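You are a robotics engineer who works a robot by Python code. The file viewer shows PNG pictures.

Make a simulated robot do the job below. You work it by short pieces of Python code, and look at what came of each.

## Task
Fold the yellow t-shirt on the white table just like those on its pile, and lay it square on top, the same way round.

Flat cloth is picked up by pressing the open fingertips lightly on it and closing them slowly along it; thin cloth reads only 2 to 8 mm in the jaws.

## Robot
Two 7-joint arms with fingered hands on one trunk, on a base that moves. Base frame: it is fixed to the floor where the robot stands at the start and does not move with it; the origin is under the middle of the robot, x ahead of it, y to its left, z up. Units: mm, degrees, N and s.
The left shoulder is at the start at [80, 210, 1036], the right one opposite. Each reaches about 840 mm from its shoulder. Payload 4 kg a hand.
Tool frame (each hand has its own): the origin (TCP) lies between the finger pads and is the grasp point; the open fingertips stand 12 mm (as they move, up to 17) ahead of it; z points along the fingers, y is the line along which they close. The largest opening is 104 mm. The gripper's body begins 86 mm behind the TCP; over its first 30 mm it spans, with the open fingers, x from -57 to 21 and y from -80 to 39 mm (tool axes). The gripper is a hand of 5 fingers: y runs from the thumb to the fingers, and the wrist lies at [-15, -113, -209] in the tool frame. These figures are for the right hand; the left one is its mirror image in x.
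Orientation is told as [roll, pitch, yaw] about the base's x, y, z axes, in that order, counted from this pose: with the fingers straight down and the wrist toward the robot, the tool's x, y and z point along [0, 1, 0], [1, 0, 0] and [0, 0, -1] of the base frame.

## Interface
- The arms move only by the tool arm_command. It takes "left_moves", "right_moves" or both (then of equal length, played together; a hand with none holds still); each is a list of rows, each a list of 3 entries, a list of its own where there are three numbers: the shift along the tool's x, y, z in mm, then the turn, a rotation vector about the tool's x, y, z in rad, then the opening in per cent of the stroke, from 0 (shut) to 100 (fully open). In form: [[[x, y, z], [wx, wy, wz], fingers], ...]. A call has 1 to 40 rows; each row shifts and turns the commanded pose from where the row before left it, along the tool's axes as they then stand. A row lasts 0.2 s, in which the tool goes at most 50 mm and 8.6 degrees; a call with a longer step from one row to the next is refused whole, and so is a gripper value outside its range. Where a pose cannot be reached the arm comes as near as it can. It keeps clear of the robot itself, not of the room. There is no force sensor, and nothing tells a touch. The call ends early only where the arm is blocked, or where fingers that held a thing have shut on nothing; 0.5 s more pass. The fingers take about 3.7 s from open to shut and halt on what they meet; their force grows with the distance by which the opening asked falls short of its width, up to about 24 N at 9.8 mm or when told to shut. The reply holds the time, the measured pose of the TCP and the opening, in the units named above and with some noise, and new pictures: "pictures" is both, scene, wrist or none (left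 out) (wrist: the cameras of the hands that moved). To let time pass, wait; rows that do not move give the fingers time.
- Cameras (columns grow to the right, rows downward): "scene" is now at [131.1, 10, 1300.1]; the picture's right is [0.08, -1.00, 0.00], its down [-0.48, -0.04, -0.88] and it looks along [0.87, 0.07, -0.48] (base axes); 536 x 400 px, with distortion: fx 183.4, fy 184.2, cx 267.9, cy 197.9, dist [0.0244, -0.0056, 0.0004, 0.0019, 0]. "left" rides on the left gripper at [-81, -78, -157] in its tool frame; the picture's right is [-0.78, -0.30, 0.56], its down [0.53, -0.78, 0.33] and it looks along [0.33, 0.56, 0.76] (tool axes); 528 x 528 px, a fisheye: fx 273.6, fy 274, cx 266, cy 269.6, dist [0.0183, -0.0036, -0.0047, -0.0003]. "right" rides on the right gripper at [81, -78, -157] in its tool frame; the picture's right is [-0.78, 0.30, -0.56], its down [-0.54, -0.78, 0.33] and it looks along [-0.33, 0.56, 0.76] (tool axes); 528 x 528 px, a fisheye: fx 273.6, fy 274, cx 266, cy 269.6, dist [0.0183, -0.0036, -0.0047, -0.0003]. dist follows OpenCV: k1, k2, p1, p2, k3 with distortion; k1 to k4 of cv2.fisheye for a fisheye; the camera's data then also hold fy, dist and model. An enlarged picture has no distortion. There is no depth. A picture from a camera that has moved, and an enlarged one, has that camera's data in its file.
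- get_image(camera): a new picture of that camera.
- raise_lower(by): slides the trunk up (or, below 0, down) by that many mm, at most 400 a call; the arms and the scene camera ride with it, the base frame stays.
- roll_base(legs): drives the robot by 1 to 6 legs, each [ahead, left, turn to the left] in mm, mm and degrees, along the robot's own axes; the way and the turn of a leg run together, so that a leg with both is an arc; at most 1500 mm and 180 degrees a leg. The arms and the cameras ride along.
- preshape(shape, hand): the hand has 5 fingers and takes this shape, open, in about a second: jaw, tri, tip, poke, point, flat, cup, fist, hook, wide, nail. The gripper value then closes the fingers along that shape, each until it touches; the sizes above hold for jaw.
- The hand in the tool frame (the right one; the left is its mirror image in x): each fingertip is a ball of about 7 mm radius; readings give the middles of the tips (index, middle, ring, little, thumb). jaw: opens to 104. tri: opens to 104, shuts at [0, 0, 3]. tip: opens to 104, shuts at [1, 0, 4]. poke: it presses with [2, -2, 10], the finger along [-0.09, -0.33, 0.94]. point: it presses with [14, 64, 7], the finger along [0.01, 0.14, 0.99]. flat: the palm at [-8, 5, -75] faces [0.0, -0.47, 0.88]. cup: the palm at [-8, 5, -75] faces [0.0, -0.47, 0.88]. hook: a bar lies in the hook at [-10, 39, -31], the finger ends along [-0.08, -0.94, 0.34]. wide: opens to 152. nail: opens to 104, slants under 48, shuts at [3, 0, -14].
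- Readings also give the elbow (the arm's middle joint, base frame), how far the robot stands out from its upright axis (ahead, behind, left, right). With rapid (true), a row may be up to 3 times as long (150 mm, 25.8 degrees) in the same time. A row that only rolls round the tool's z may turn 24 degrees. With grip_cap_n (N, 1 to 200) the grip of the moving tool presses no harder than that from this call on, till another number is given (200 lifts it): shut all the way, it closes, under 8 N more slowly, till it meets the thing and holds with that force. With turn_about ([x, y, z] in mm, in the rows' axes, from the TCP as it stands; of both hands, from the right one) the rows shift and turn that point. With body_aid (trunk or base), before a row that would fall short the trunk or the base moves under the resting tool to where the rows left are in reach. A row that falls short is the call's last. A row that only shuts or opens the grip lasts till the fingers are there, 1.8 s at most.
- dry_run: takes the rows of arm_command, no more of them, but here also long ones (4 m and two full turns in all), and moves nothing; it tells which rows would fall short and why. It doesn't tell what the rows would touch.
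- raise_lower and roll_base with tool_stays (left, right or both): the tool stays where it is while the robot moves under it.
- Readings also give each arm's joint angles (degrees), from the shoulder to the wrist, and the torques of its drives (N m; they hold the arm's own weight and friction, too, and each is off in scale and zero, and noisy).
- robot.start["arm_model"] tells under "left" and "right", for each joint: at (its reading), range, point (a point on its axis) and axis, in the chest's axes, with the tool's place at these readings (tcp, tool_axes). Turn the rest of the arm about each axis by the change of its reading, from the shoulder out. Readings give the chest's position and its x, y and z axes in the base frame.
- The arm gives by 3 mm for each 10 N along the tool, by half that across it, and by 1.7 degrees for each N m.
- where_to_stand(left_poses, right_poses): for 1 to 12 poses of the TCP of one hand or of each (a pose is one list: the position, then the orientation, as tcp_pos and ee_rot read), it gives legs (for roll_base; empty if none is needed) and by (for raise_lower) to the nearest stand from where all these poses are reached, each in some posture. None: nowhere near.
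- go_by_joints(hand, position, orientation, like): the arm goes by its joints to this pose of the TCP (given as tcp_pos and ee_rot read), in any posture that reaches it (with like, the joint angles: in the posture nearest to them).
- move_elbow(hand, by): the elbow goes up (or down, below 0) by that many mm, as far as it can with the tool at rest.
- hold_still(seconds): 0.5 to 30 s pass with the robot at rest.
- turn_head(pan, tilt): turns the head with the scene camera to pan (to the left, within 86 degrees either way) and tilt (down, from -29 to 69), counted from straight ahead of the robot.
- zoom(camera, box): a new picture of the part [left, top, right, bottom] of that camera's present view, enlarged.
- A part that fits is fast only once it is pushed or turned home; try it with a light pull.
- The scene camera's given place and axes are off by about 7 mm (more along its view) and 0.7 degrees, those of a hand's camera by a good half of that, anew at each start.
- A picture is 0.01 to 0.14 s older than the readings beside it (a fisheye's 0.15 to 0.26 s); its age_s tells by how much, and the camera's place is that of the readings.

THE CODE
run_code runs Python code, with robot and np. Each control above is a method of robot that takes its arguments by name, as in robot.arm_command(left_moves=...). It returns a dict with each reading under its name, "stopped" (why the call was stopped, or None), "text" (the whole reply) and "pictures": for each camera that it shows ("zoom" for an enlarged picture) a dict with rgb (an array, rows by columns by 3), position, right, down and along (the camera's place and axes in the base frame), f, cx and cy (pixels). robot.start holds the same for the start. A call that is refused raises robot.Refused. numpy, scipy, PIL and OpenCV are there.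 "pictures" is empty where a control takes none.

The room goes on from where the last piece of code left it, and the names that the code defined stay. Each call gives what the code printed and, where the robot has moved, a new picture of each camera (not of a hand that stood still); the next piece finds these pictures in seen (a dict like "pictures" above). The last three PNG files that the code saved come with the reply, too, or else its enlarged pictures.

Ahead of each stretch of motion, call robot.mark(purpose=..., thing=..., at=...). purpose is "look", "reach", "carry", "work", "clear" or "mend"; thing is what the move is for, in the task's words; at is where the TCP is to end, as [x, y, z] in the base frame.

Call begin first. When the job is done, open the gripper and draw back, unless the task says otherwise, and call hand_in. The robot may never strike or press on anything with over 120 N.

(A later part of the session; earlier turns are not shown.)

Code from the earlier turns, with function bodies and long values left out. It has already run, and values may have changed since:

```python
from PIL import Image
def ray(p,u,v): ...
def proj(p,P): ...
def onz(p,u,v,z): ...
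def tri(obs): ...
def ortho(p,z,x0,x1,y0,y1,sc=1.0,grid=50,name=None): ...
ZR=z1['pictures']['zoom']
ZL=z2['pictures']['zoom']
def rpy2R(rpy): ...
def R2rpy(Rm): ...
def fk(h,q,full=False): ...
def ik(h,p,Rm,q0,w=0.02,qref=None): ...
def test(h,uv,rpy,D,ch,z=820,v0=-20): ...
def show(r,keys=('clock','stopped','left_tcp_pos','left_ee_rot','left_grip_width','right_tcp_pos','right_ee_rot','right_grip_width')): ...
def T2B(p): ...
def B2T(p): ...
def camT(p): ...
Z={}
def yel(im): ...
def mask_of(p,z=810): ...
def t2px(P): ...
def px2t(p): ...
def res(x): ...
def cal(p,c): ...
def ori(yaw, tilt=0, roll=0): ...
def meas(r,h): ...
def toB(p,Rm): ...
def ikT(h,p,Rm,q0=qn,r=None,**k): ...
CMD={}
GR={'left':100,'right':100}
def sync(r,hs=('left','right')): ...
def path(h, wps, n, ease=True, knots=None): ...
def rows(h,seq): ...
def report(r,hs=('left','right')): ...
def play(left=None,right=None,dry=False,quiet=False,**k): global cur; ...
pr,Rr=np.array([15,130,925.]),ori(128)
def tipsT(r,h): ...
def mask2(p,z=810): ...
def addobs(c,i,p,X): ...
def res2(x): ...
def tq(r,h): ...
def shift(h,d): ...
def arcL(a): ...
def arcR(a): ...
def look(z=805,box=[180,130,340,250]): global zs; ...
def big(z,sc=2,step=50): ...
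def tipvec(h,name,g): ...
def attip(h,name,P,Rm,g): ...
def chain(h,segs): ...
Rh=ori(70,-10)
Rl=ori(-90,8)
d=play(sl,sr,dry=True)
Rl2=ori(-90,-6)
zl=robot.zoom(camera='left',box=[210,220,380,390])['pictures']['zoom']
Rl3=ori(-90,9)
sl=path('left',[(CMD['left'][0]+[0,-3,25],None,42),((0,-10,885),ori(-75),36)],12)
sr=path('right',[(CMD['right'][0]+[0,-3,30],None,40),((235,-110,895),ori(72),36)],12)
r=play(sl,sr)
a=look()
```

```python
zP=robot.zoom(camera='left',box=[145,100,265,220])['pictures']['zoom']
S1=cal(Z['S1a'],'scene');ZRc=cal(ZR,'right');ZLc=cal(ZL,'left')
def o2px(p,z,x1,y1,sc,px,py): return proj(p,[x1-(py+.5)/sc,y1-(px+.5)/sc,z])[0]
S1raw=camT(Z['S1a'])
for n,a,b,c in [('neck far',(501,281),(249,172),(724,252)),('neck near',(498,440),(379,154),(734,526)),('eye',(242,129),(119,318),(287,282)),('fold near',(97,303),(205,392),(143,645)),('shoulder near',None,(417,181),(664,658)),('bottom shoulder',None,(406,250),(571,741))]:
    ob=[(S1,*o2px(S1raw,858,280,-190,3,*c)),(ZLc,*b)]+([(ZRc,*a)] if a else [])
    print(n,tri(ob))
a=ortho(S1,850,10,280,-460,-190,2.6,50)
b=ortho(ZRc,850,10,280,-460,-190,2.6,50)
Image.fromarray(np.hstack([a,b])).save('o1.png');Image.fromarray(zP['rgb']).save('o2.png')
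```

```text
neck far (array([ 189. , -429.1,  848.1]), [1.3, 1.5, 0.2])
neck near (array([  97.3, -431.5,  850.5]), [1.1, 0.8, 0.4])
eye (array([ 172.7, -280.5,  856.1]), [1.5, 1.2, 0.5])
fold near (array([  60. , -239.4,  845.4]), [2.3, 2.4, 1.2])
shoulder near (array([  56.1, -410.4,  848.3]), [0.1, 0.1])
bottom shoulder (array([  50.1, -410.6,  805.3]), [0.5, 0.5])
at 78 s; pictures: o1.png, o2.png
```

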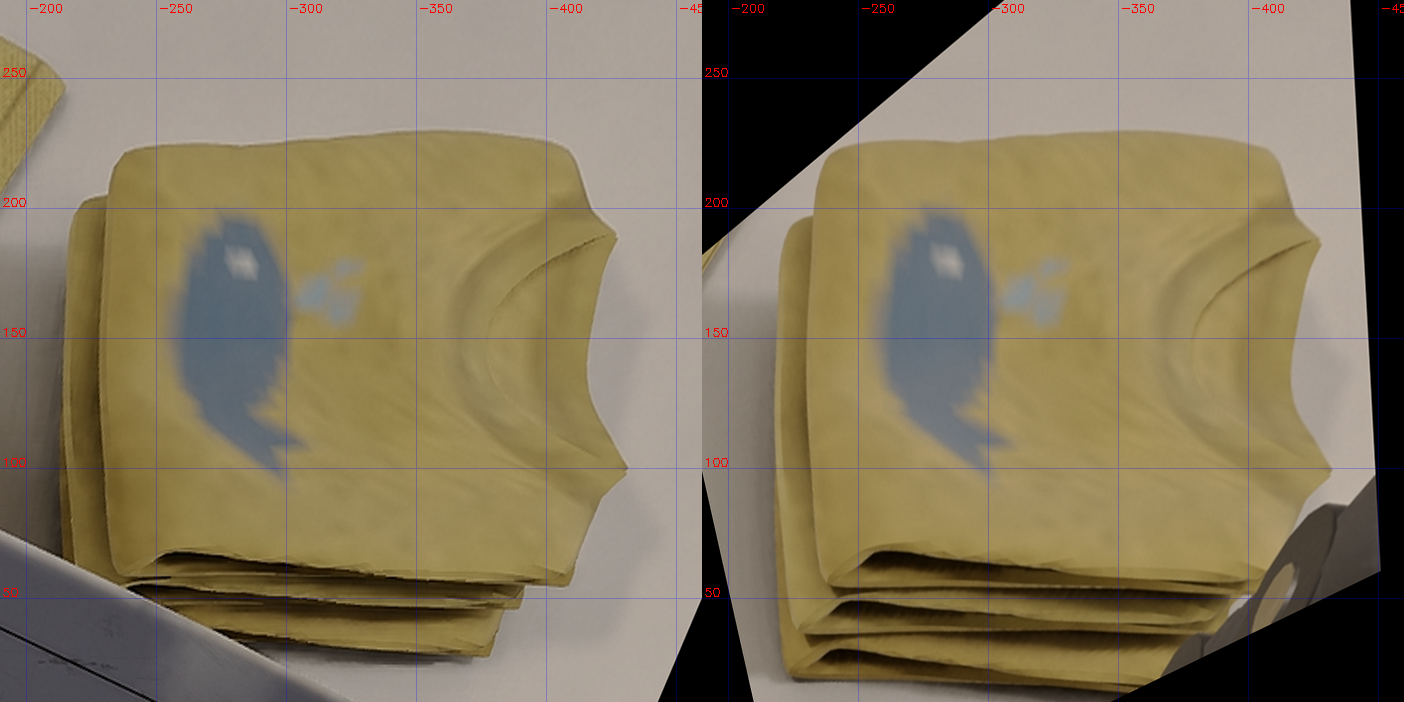

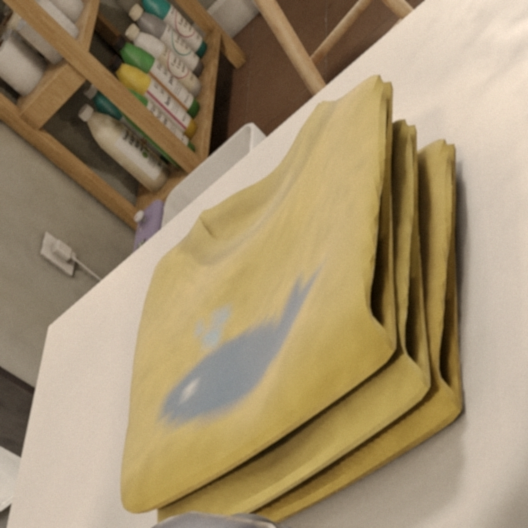

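```python
pl_=cal(robot.get_image(camera='left')['pictures']['left'],'left');pr_=cal(robot.get_image(camera='right')['pictures']['right'],'right')
print('hem corner',onz(pl_,316,233,801).round(1),'cuff',onz(pr_,[243,166,186],[449,391,355],801).round(1))
robot.mark(purpose='reach',thing='right hem corner and right sleeve of the yellow t-shirt',at=toB([249,-182,812],Rr)[0])
RL=ori(-124,1);RR=ori(82,1)
pL=attip('left','index',(-15,-106,0),RL,30)[0];pR=attip('right','thumb',(246,-203,0),RR,31)[0]
print(pL,pR)
sl=path('left',[((pL[0],pL[1]+8,850),ori(-118),30),((pL[0],pL[1],826),RL,30),((pL[0],pL[1],810.6),RL,30)],16)
sr=path('right',[((pR[0],pR[1]+8,862),ori(80),31),((pR[0],pR[1],828),RR,31),((pR[0],pR[1],811.0),RR,31)],16)
d=play(sl,sr,dry=True)
if 'every row is in reach' in d['text']:
    r=play(sl,sr);print(tipsT(r,'left').round(1),tipsT(r,'right').round(1))
    zr=robot.zoom(camera='right',box=[190,250,390,450])['pictures']['zoom']
    zl=robot.zoom(camera='left',box=[210,240,350,380])['pictures']['zoom']
```

```text
hem corner [ -20.8 -118.7  801. ] cuff [[ 275.4 -225.   801. ]
 [ 194.1 -170.9  801. ]
 [ 209.4 -135.5  801. ]]
[  2.6451936  -90.56967458   3.20502732] [ 249.21063398 -180.15515218    3.10308841]
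left_moves max step 12.7 4.4
right_moves max step 10.0 1.1
every row is in reach
left fingertips at the last pose, as now bent (base frame): [[692.0, 50.0, 807.0], [708.0, 44.0, 807.0], [723.0, 38.0, 811.0], [737.0, 30.0, 824.0], [717.0, 97.0, 808.0]]
right fingertips at the last pose, as now bent (base frame): [[961.0, 65.0, 808.0], [978.0, 67.0, 808.0], [995.0, 69.0, 812.0], [1010.0, 71.0, 825.0], [971.0, 13.0, 808.0]]
t 82.0 stopped None
left T [  0.4 -91.6 812.8] dev [-2.3 -1.   2.2] rot dev [ 0.  -0.1 -0.1] w 32.3
right T [ 248.7 -181.1  813.5] dev [-0.5 -0.9  2.5] rot dev [-0.3  0.1 -0.2] w 32.3
[[ -17.  -106.   809.3]
 [  -3.4 -115.9  810. ]
 [   8.9 -126.3  813.1]
 [  22.9 -136.6  825.6]
 [  13.2  -72.2  810.8]] [[ 246.1 -157.8  809.2]
 [ 262.5 -160.4  810.2]
 [ 280.6 -162.2  813.5]
 [ 294.3 -161.7  826.8]
 [ 245.6 -204.1  809.8]]
at 82 s; pictures: scene, right, left, 117_zoom.png, 118_zoom.png
```

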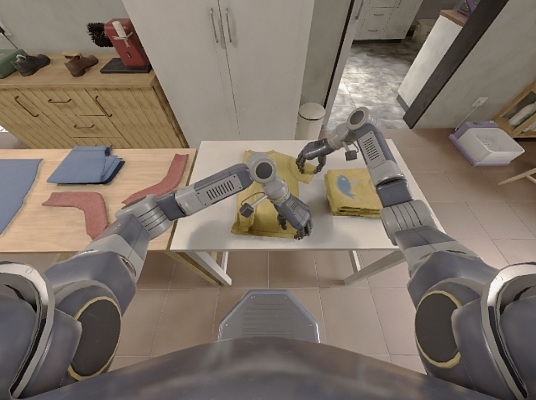

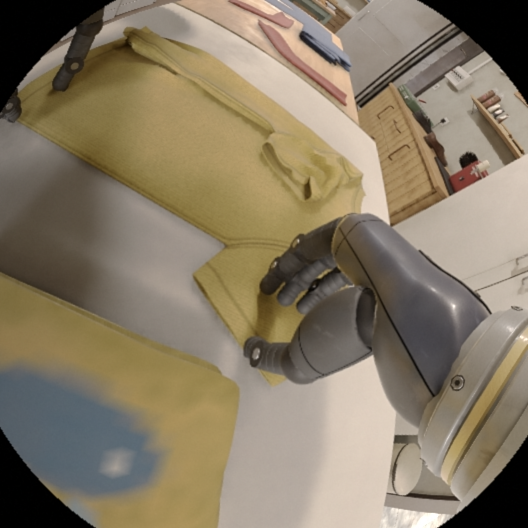

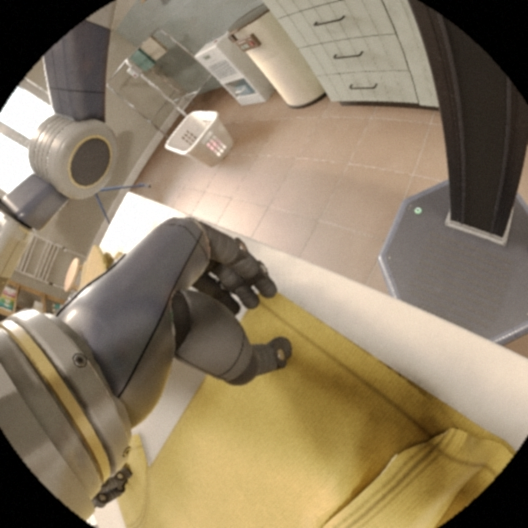

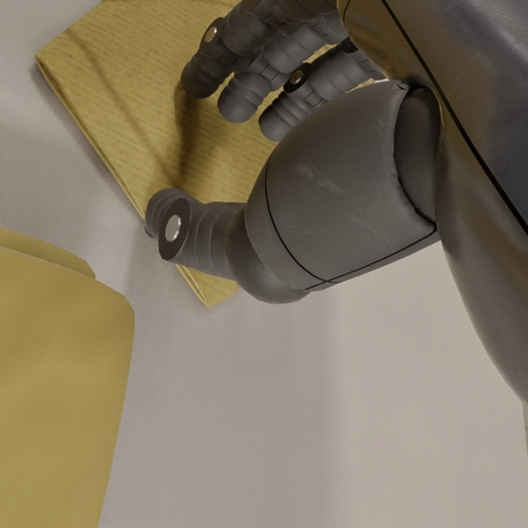

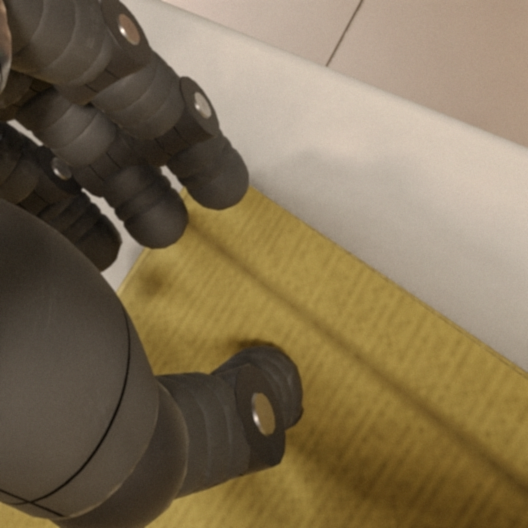

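```python
robot.mark(purpose='work',thing='fold the right side of the yellow t-shirt inward',at=toB([256,-16,832],Rr)[0])
sl=path('left',[(shift('left',[0,-11,0]),ori(-124,2),0)],11,ease=False);sl+=[sl[-1]]*4
sr=path('right',[(shift('right',[0,11,0]),ori(82,2),0)],11,ease=False);sr+=[sr[-1]]*4
r=play(sl,sr,grip_cap_n=7);print(r['left_fingertips'],r['right_fingertips'])
zr=robot.zoom(camera='right',box=[190,240,350,400])['pictures']['zoom']
zl=robot.zoom(camera='left',box=[210,240,350,380])['pictures']['zoom']
```

```text
t 85.2 stopped None
left T [  6.9 -82.5 811.9] dev [-1.9 -1.1  1.5] rot dev [-0.  -0.4 -0.1] w 8.4
right T [ 250.2 -170.7  811.9] dev [-0.5 -1.4  0.7] rot dev [-0.3  0.3 -0.2] w 10.7
[[-5.5, 8.7, 2.5], [10.2, 8.9, 3.5], [26.6, 5.6, 0.1], [41.4, 8.3, -12.8], [-1.1, -4.9, 0.7]] [[5.0, 8.5, 2.8], [-10.9, 10.5, 2.6], [-27.1, 7.7, 0.0], [-42.4, 8.5, -13.1], [2.0, -6.8, 0.3]]
at 85 s; pictures: scene, right, left, 121_zoom.png, 122_zoom.png
```

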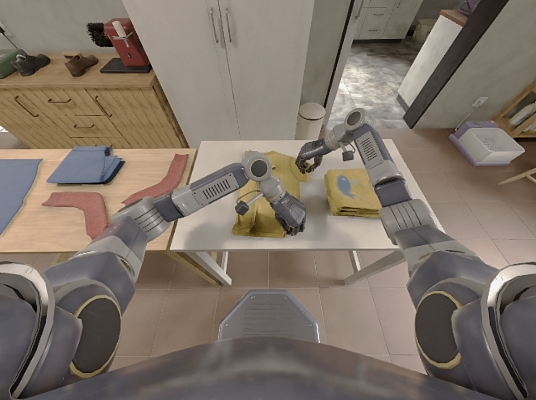

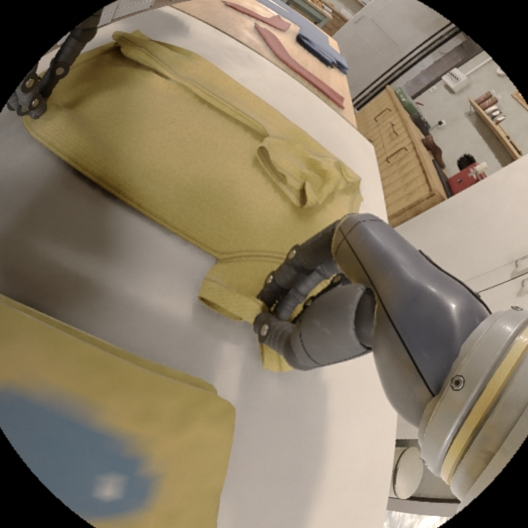

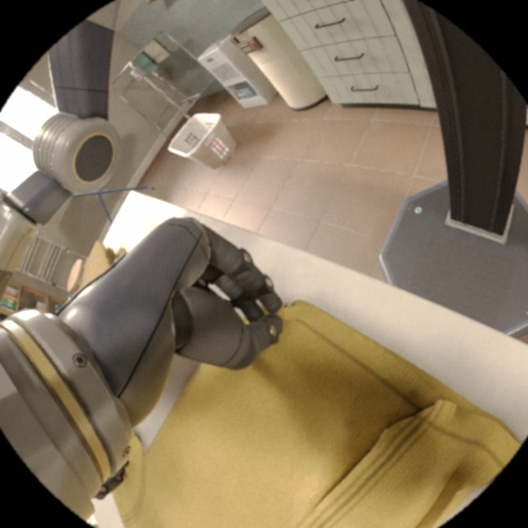

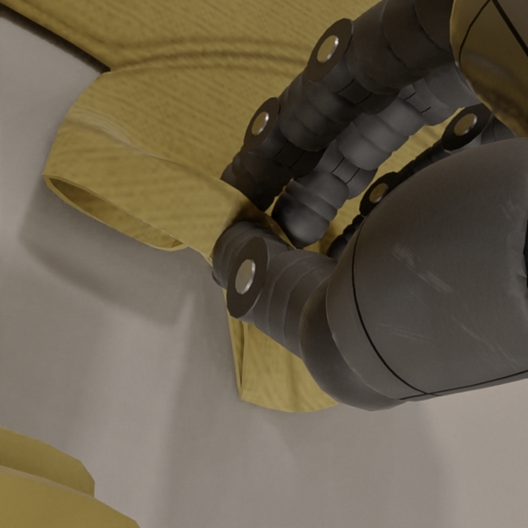

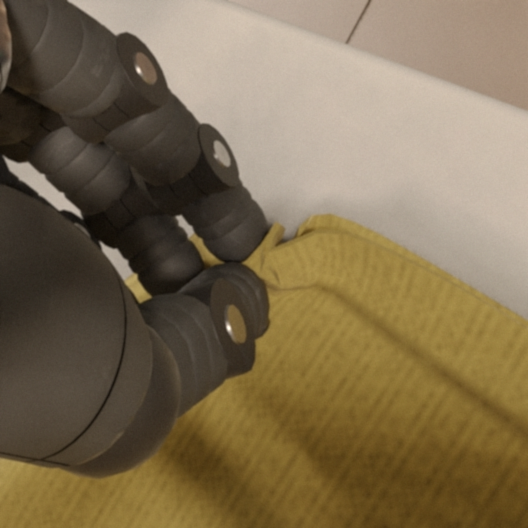

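```python
def aR(a):
    f=a/180;c,s_=np.cos(np.radians(a)),np.sin(np.radians(a))
    return ((250+6*f,-92-78*c,812+58*s_+22*f),ori(82+18*f,2-30*f),0)
def aL(a):
    f=a/180;c,s_=np.cos(np.radians(a)),np.sin(np.radians(a))
    return ((8-1*f,-65-16.5*c,811.5+15*s_+16*f),ori(-124+62*f,2+24*f),0)
A=[20,40,60,80,100];kn=np.r_[0,A]/100
sl=path('left',[aL(a) for a in A],12,knots=kn);sr=path('right',[aR(a) for a in A],12,knots=kn)
d=play(sl,sr,dry=True)
if 'every row is in reach' in d['text']:
    r=play(sl,sr);print(r['left_fingertips'],r['right_fingertips'])
    a=look();Image.fromarray(a).save('o1.png')
```

```text
left_moves max step 3.7 4.0
right_moves max step 14.4 2.1
every row is in reach
left fingertips at the last pose, as now bent (base frame): [[702.0, 90.0, 835.0], [718.0, 94.0, 835.0], [733.0, 101.0, 837.0], [747.0, 106.0, 850.0], [703.0, 105.0, 833.0]]
right fingertips at the last pose, as now bent (base frame): [[943.0, 146.0, 876.0], [959.0, 152.0, 876.0], [975.0, 154.0, 880.0], [989.0, 163.0, 892.0], [952.0, 133.0, 882.0]]
t 88.1 stopped None
left T [  5.9 -62.4 836.1] dev [-1.5 -0.3  0.9] rot dev [ 0.3  0.1 -0.2] w 7.8
right T [253.9 -78.4 881.8] dev [0.6 0.1 0.5] rot dev [-0.3  0.1  0.1] w 10.5
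[[-5.9, 8.4, 2.8], [10.9, 8.5, 2.3], [27.0, 5.1, -0.2], [41.6, 7.3, -12.9], [0.1, -5.1, 1.1]] [[5.0, 8.5, 2.8], [-10.9, 10.5, 2.6], [-27.1, 7.7, 0.0], [-43.2, 8.2, -13.2], [0.6, -6.0, 1.0]]
at 88 s; pictures: scene, right, left, o1.png
```

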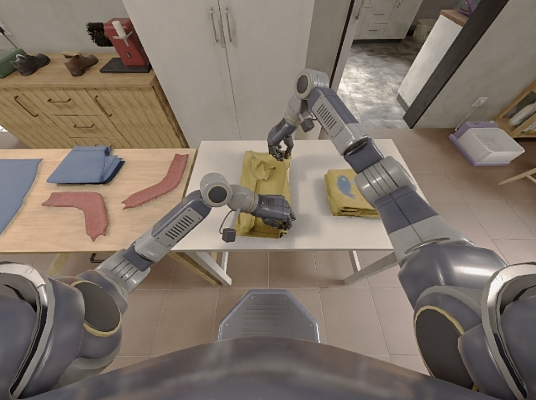

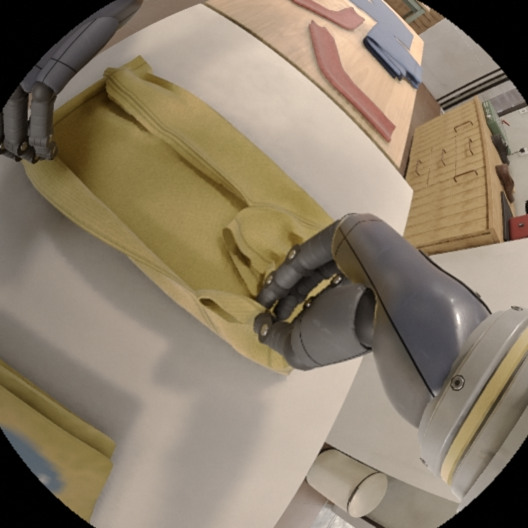

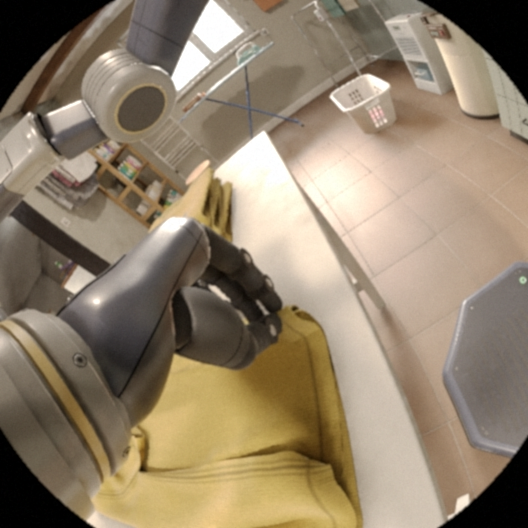

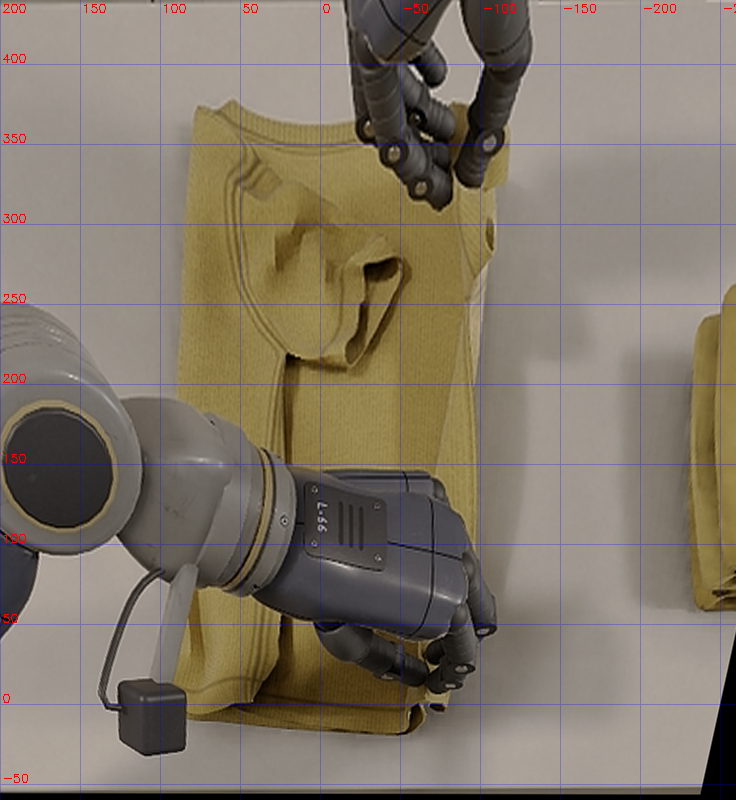

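```python
sl=path('left',[((7,-56,833),ori(-76,20),0),((6,-51,830),ori(-66,25),0),((6,-49,827),ori(-62,27),0)],11)
sr=path('right',[((255,-48,870),ori(95,-21),0),((255,-27,852),ori(98,-26),0),((254,-18,834),ori(100,-28),0)],11)
d=play(sl,sr,dry=True)
if 'every row is in reach' in d['text']:
    r=play(sl,sr);print(r['left_fingertips'],r['right_fingertips'])
    a=look()
    b=ortho(cal(robot.get_image(camera='right')['pictures']['right'],'right'),805,-60,440,-260,200,1.6,50)
    Image.fromarray(np.hstack([a,b])).save('o1.png')
    zr=robot.zoom(camera='right',box=[190,240,350,400])['pictures']['zoom']
    zl=robot.zoom(camera='left',box=[210,250,350,390])['pictures']['zoom']
    zr2=robot.zoom(camera='right',box=[20,110,140,230])['pictures']['zoom']
    Image.fromarray(np.hstack([zr['rgb'],zl['rgb'],zr2['rgb']])).save('o3.png')
```

```text
left_moves max step 1.8 3.6
right_moves max step 9.8 2.0
every row is in reach
left fingertips at the last pose, as now bent (base frame): [[702.0, 103.0, 828.0], [715.0, 114.0, 828.0], [724.0, 128.0, 830.0], [733.0, 141.0, 842.0], [698.0, 116.0, 824.0]]
right fingertips at the last pose, as now bent (base frame): [[930.0, 203.0, 827.0], [945.0, 210.0, 827.0], [960.0, 215.0, 831.0], [972.0, 228.0, 841.0], [940.0, 192.0, 836.0]]
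t 91.2 stopped None
left T [  4.1 -48.7 827.8] dev [-1.9  0.3  0.8] rot dev [-0.   0.1 -0.2] w 7.6
right T [254.5 -17.7 833.5] dev [ 0.5  0.3 -0.5] rot dev [-0.2  0.2 -0. ] w 10.5
[[-5.9, 8.4, 2.8], [10.9, 8.5, 2.3], [27.0, 5.1, -0.2], [41.6, 7.3, -12.9], [0.1, -5.1, 1.1]] [[5.0, 8.5, 2.8], [-10.9, 10.5, 2.6], [-27.1, 7.7, 0.0], [-43.2, 8.2, -13.2], [0.6, -6.0, 1.0]]
at 91 s; pictures: scene, right, left, o1.png, o3.png
```

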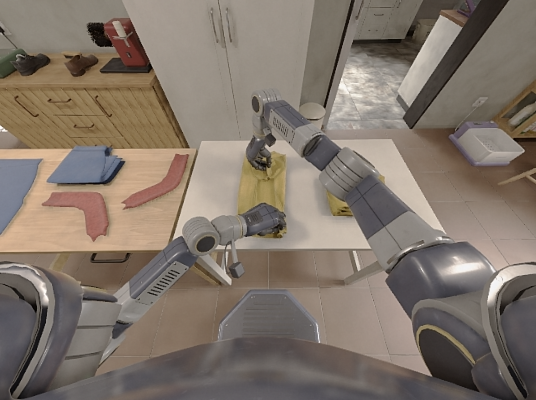

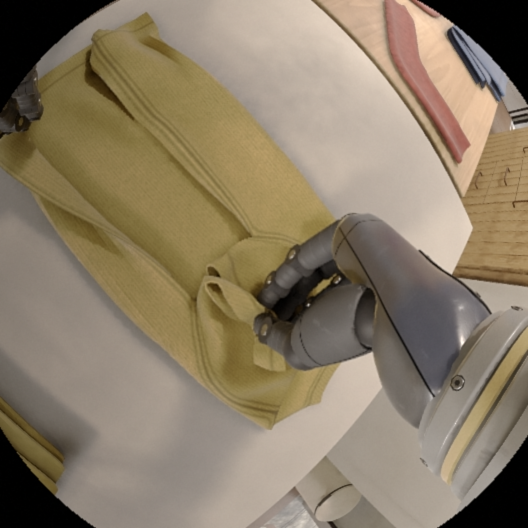

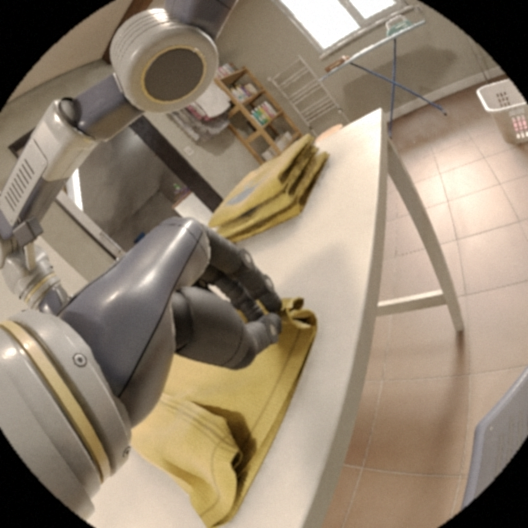

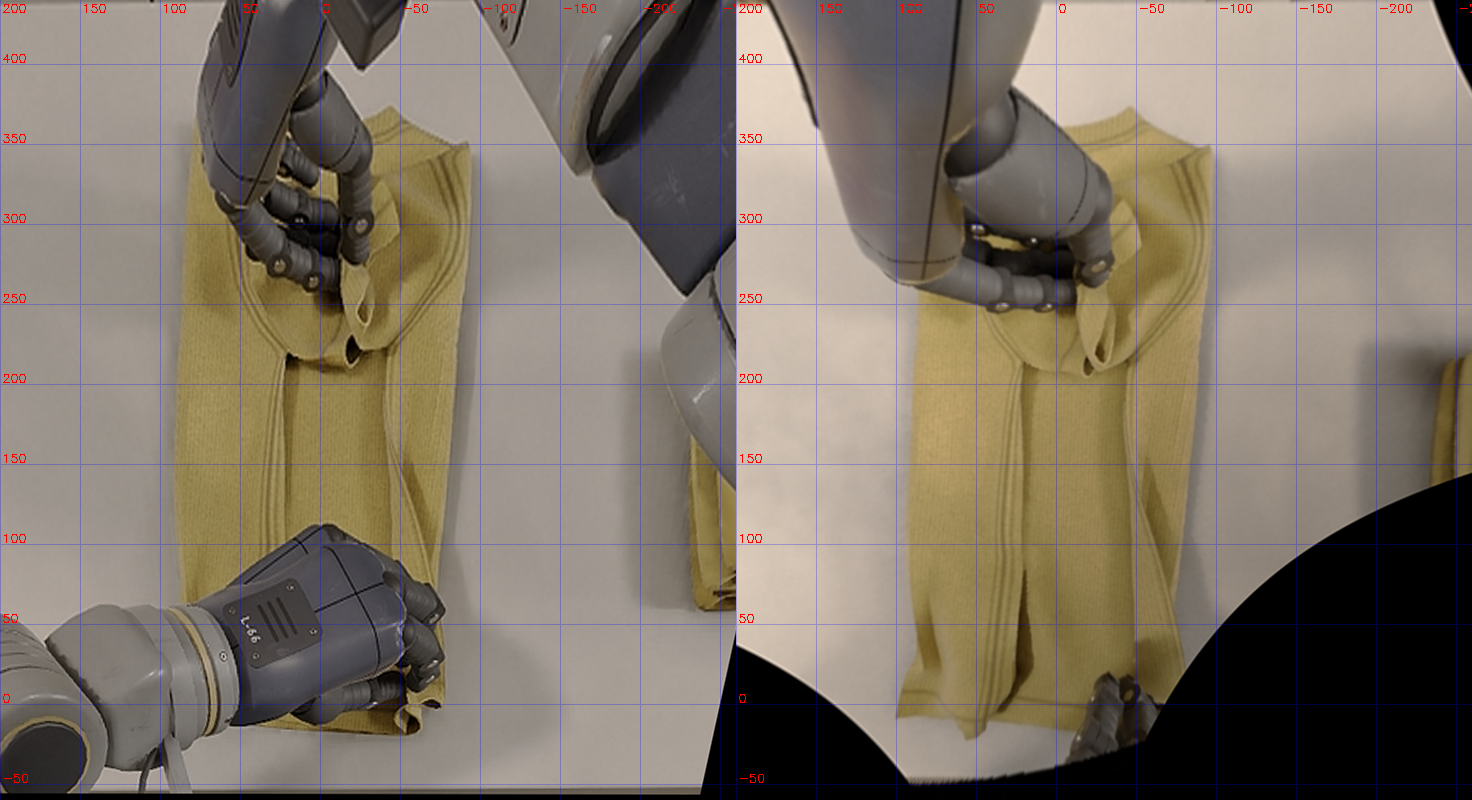

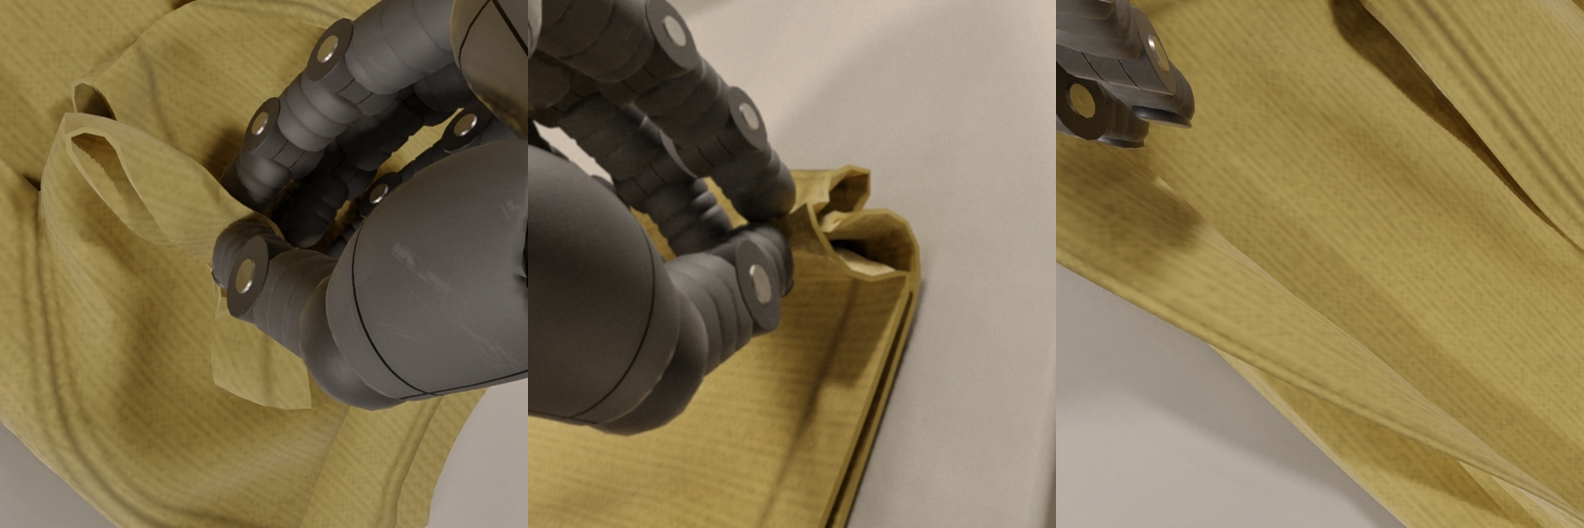

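```python
robot.mark(purpose='clear',thing='right side of the yellow t-shirt',at=toB([300,-10,900],Rr)[0])
sr=chain('right',[([((254,-8,830),ori(100,-28),0)],3,{}),([((254,2,833),ori(100,-28),30)],6,dict(ease=False)),([((258,6,862),ori(95,-18),36),((300,-20,905),ori(70,-5),36)],9,{})])
sl=chain('left',[([((4,-45,826),ori(-62,27),0)],3,{}),([((6,-46,836),ori(-64,22),30)],6,dict(ease=False)),([((14,-52,856),ori(-72,8),50),attip('left','middle',(38,-108,848),ori(-82,-8),60)],9,{})])
d=play(sl,sr,dry=True)
if 'every row is in reach' in d['text']:
    r=play(sl,sr)
    a=look()
    b=ortho(cal(robot.get_image(camera='left')['pictures']['left'],'left'),805,-60,440,-260,200,1.6,50)
    Image.fromarray(np.hstack([a,b])).save('o1.png')
    zB=robot.zoom(camera='left',box=[200,240,380,420])['pictures']['zoom']
    zC=robot.zoom(camera='right',box=[0,150,300,450])['pictures']['zoom']
    Image.fromarray(big(zB)).save('o2.png');Image.fromarray(big(zC)).save('o3.png')
```

```text
left_moves max step 6.7 5.1
right_moves max step 13.3 5.8
every row is in reach
left fingertips at the last pose, as now bent (base frame): [[718.0, 84.0, 853.0], [734.0, 90.0, 853.0], [748.0, 99.0, 857.0], [764.0, 100.0, 869.0], [720.0, 98.0, 857.0]]
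right fingertips at the last pose, as now bent (base frame): [[979.0, 216.0, 901.0], [996.0, 215.0, 901.0], [1011.0, 211.0, 904.0], [1027.0, 211.0, 917.0], [982.0, 201.0, 904.0]]
t 95.5 stopped None
left T [ 19.5 -72.9 857.8] dev [-2.4 -0.3  0.5] rot dev [-0.1  0.2  0. ] w 61.1
right T [300.8 -20.6 904.6] dev [ 0.8 -0.6 -0.4] rot dev [ 0.   0.4 -0. ] w 38.2
at 95 s; pictures: scene, right, left, o1.png, o2.png, o3.png
```

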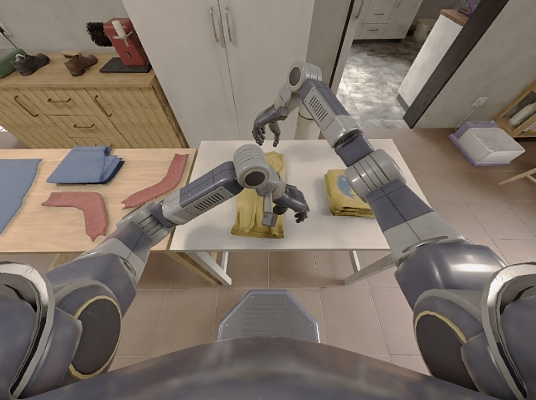

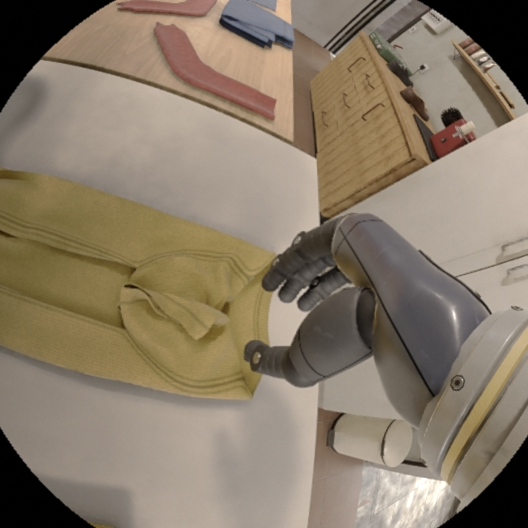

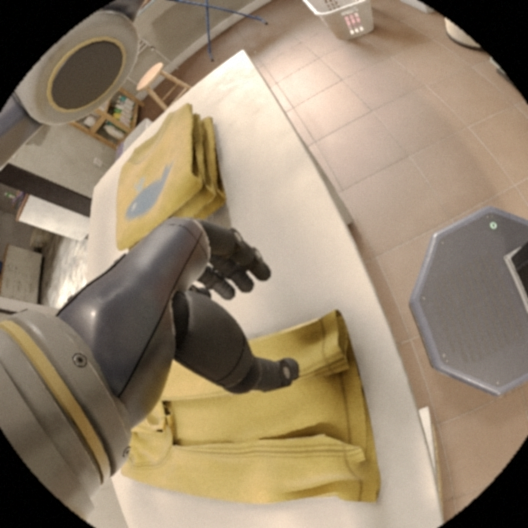

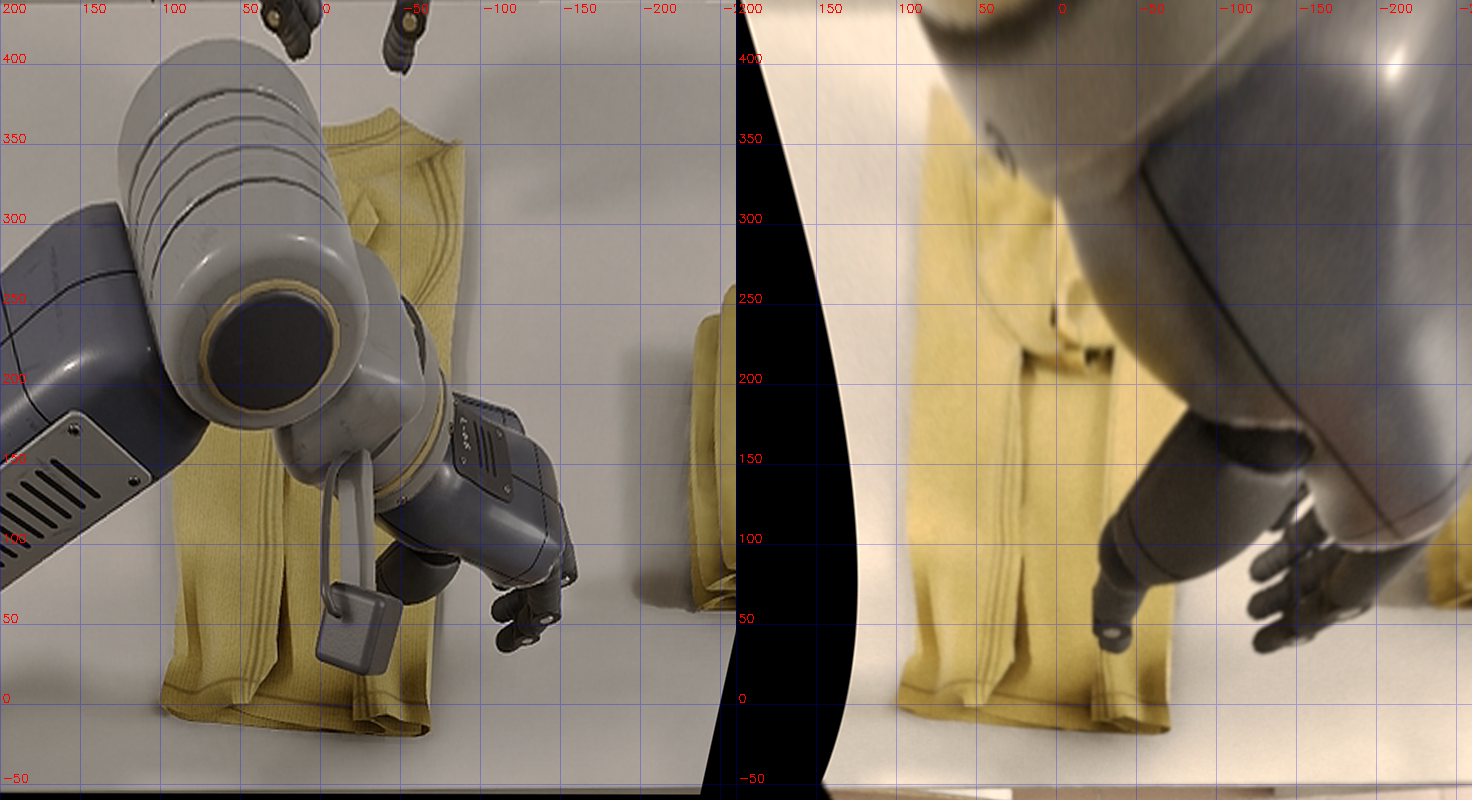

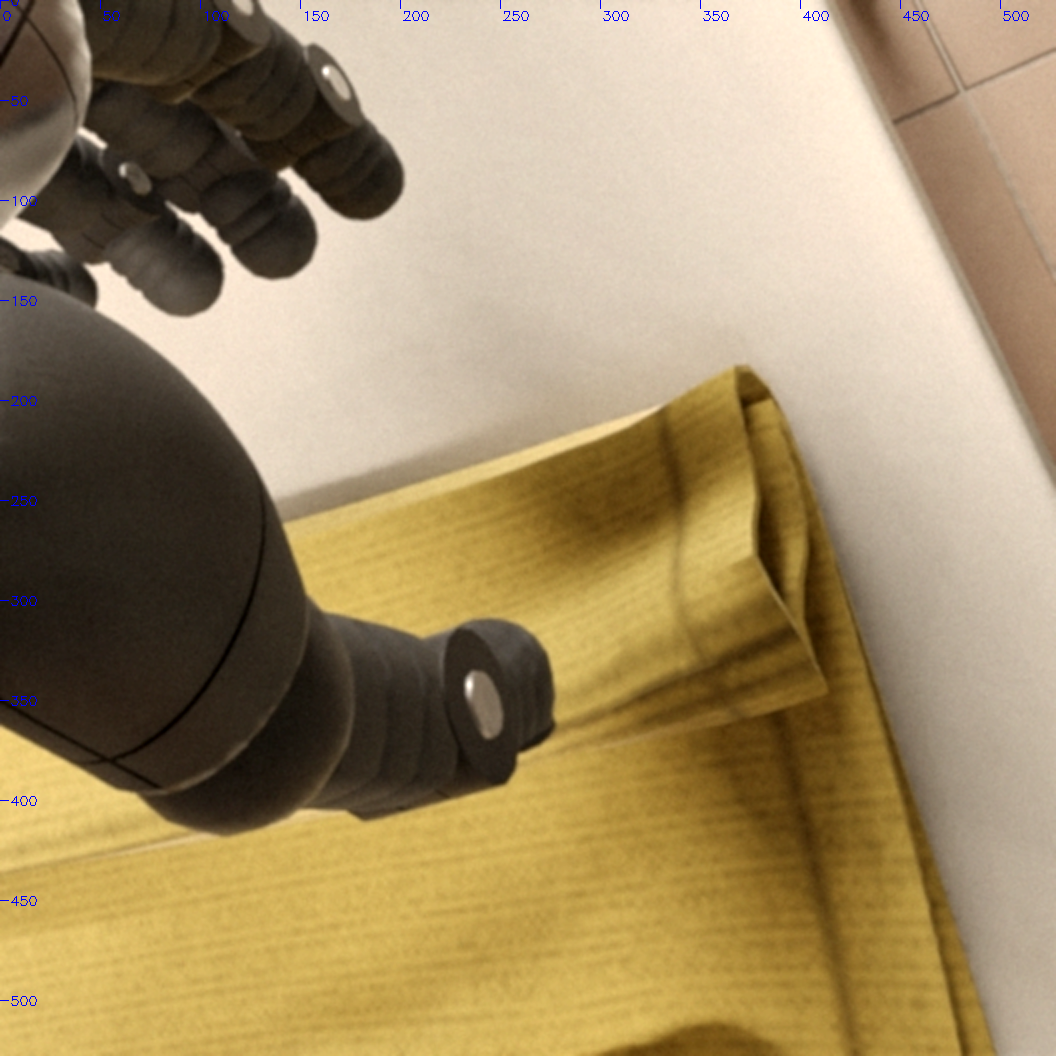

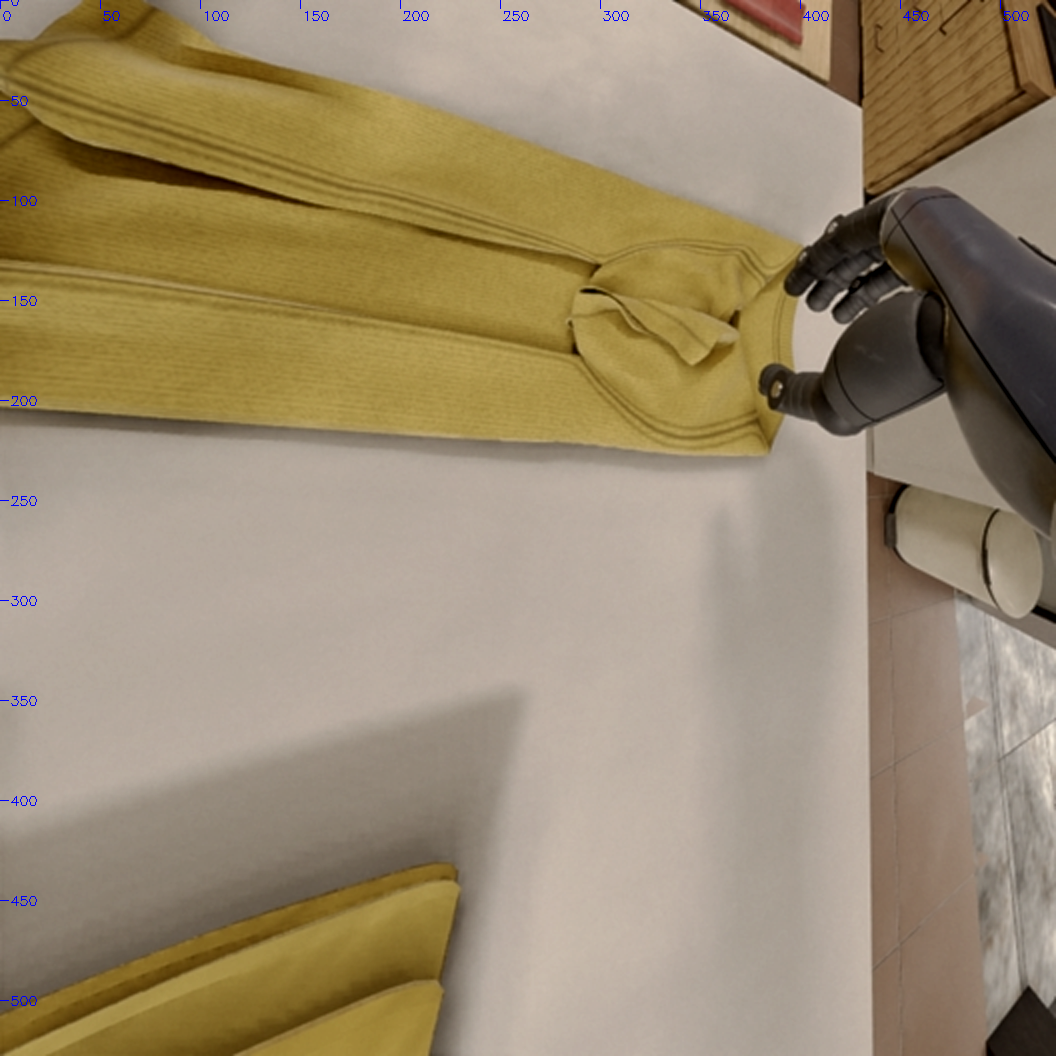

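```python
zC0=robot.zoom(camera='right',box=[110,250,260,400])['pictures']['zoom']
robot.mark(purpose='work',thing='smooth the right cuff of the yellow t-shirt',at=toB([240,70,835],Rr)[0])
Rc_=ori(-75,-10,4)
sl=path('left',[((110,-45,885),ori(-80,-8),65),attip('left','middle',(268,-58,868),Rc_,70)],16)
sr=path('right',[((315,-100,910),ori(62),36),((320,-165,905),ori(55),36)],16,knots=[0,0.4,1])
d=play(sl,sr,dry=True)
if 'every row is in reach' in d['text']:
    r=play(sl,sr)
    zA=robot.zoom(camera='scene',box=[244,150,294,188])['pictures']['zoom']
    zB=robot.zoom(camera='left',box=[220,230,360,370])['pictures']['zoom']
    Image.fromarray(big(zA)).save('o1.png');Image.fromarray(big(zB)).save('o2.png');Image.fromarray(big(zC0)).save('o3.png')
```

```text
left_moves max step 19.1 0.9
right_moves max step 14.4 1.8
every row is in reach
left fingertips at the last pose, as now bent (base frame): [[941.0, 160.0, 868.0], [956.0, 167.0, 869.0], [970.0, 173.0, 874.0], [986.0, 176.0, 887.0], [910.0, 229.0, 883.0]]
right fingertips at the last pose, as now bent (base frame): [[1039.0, 97.0, 901.0], [1055.0, 90.0, 901.0], [1071.0, 84.0, 905.0], [1086.0, 80.0, 917.0], [1026.0, 45.0, 902.0]]
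t 100.1 stopped None
left T [243.7 -20.2 879. ] dev [-2.5 -0.1  0.3] rot dev [-0.1  0.2  0.1] w 72.5
right T [ 320.7 -165.6  904.9] dev [ 0.7 -0.6 -0.1] rot dev [-0.1  0.2 -0.1] w 38.2
at 100 s; pictures: scene, right, left, o1.png, o2.png, o3.png
```

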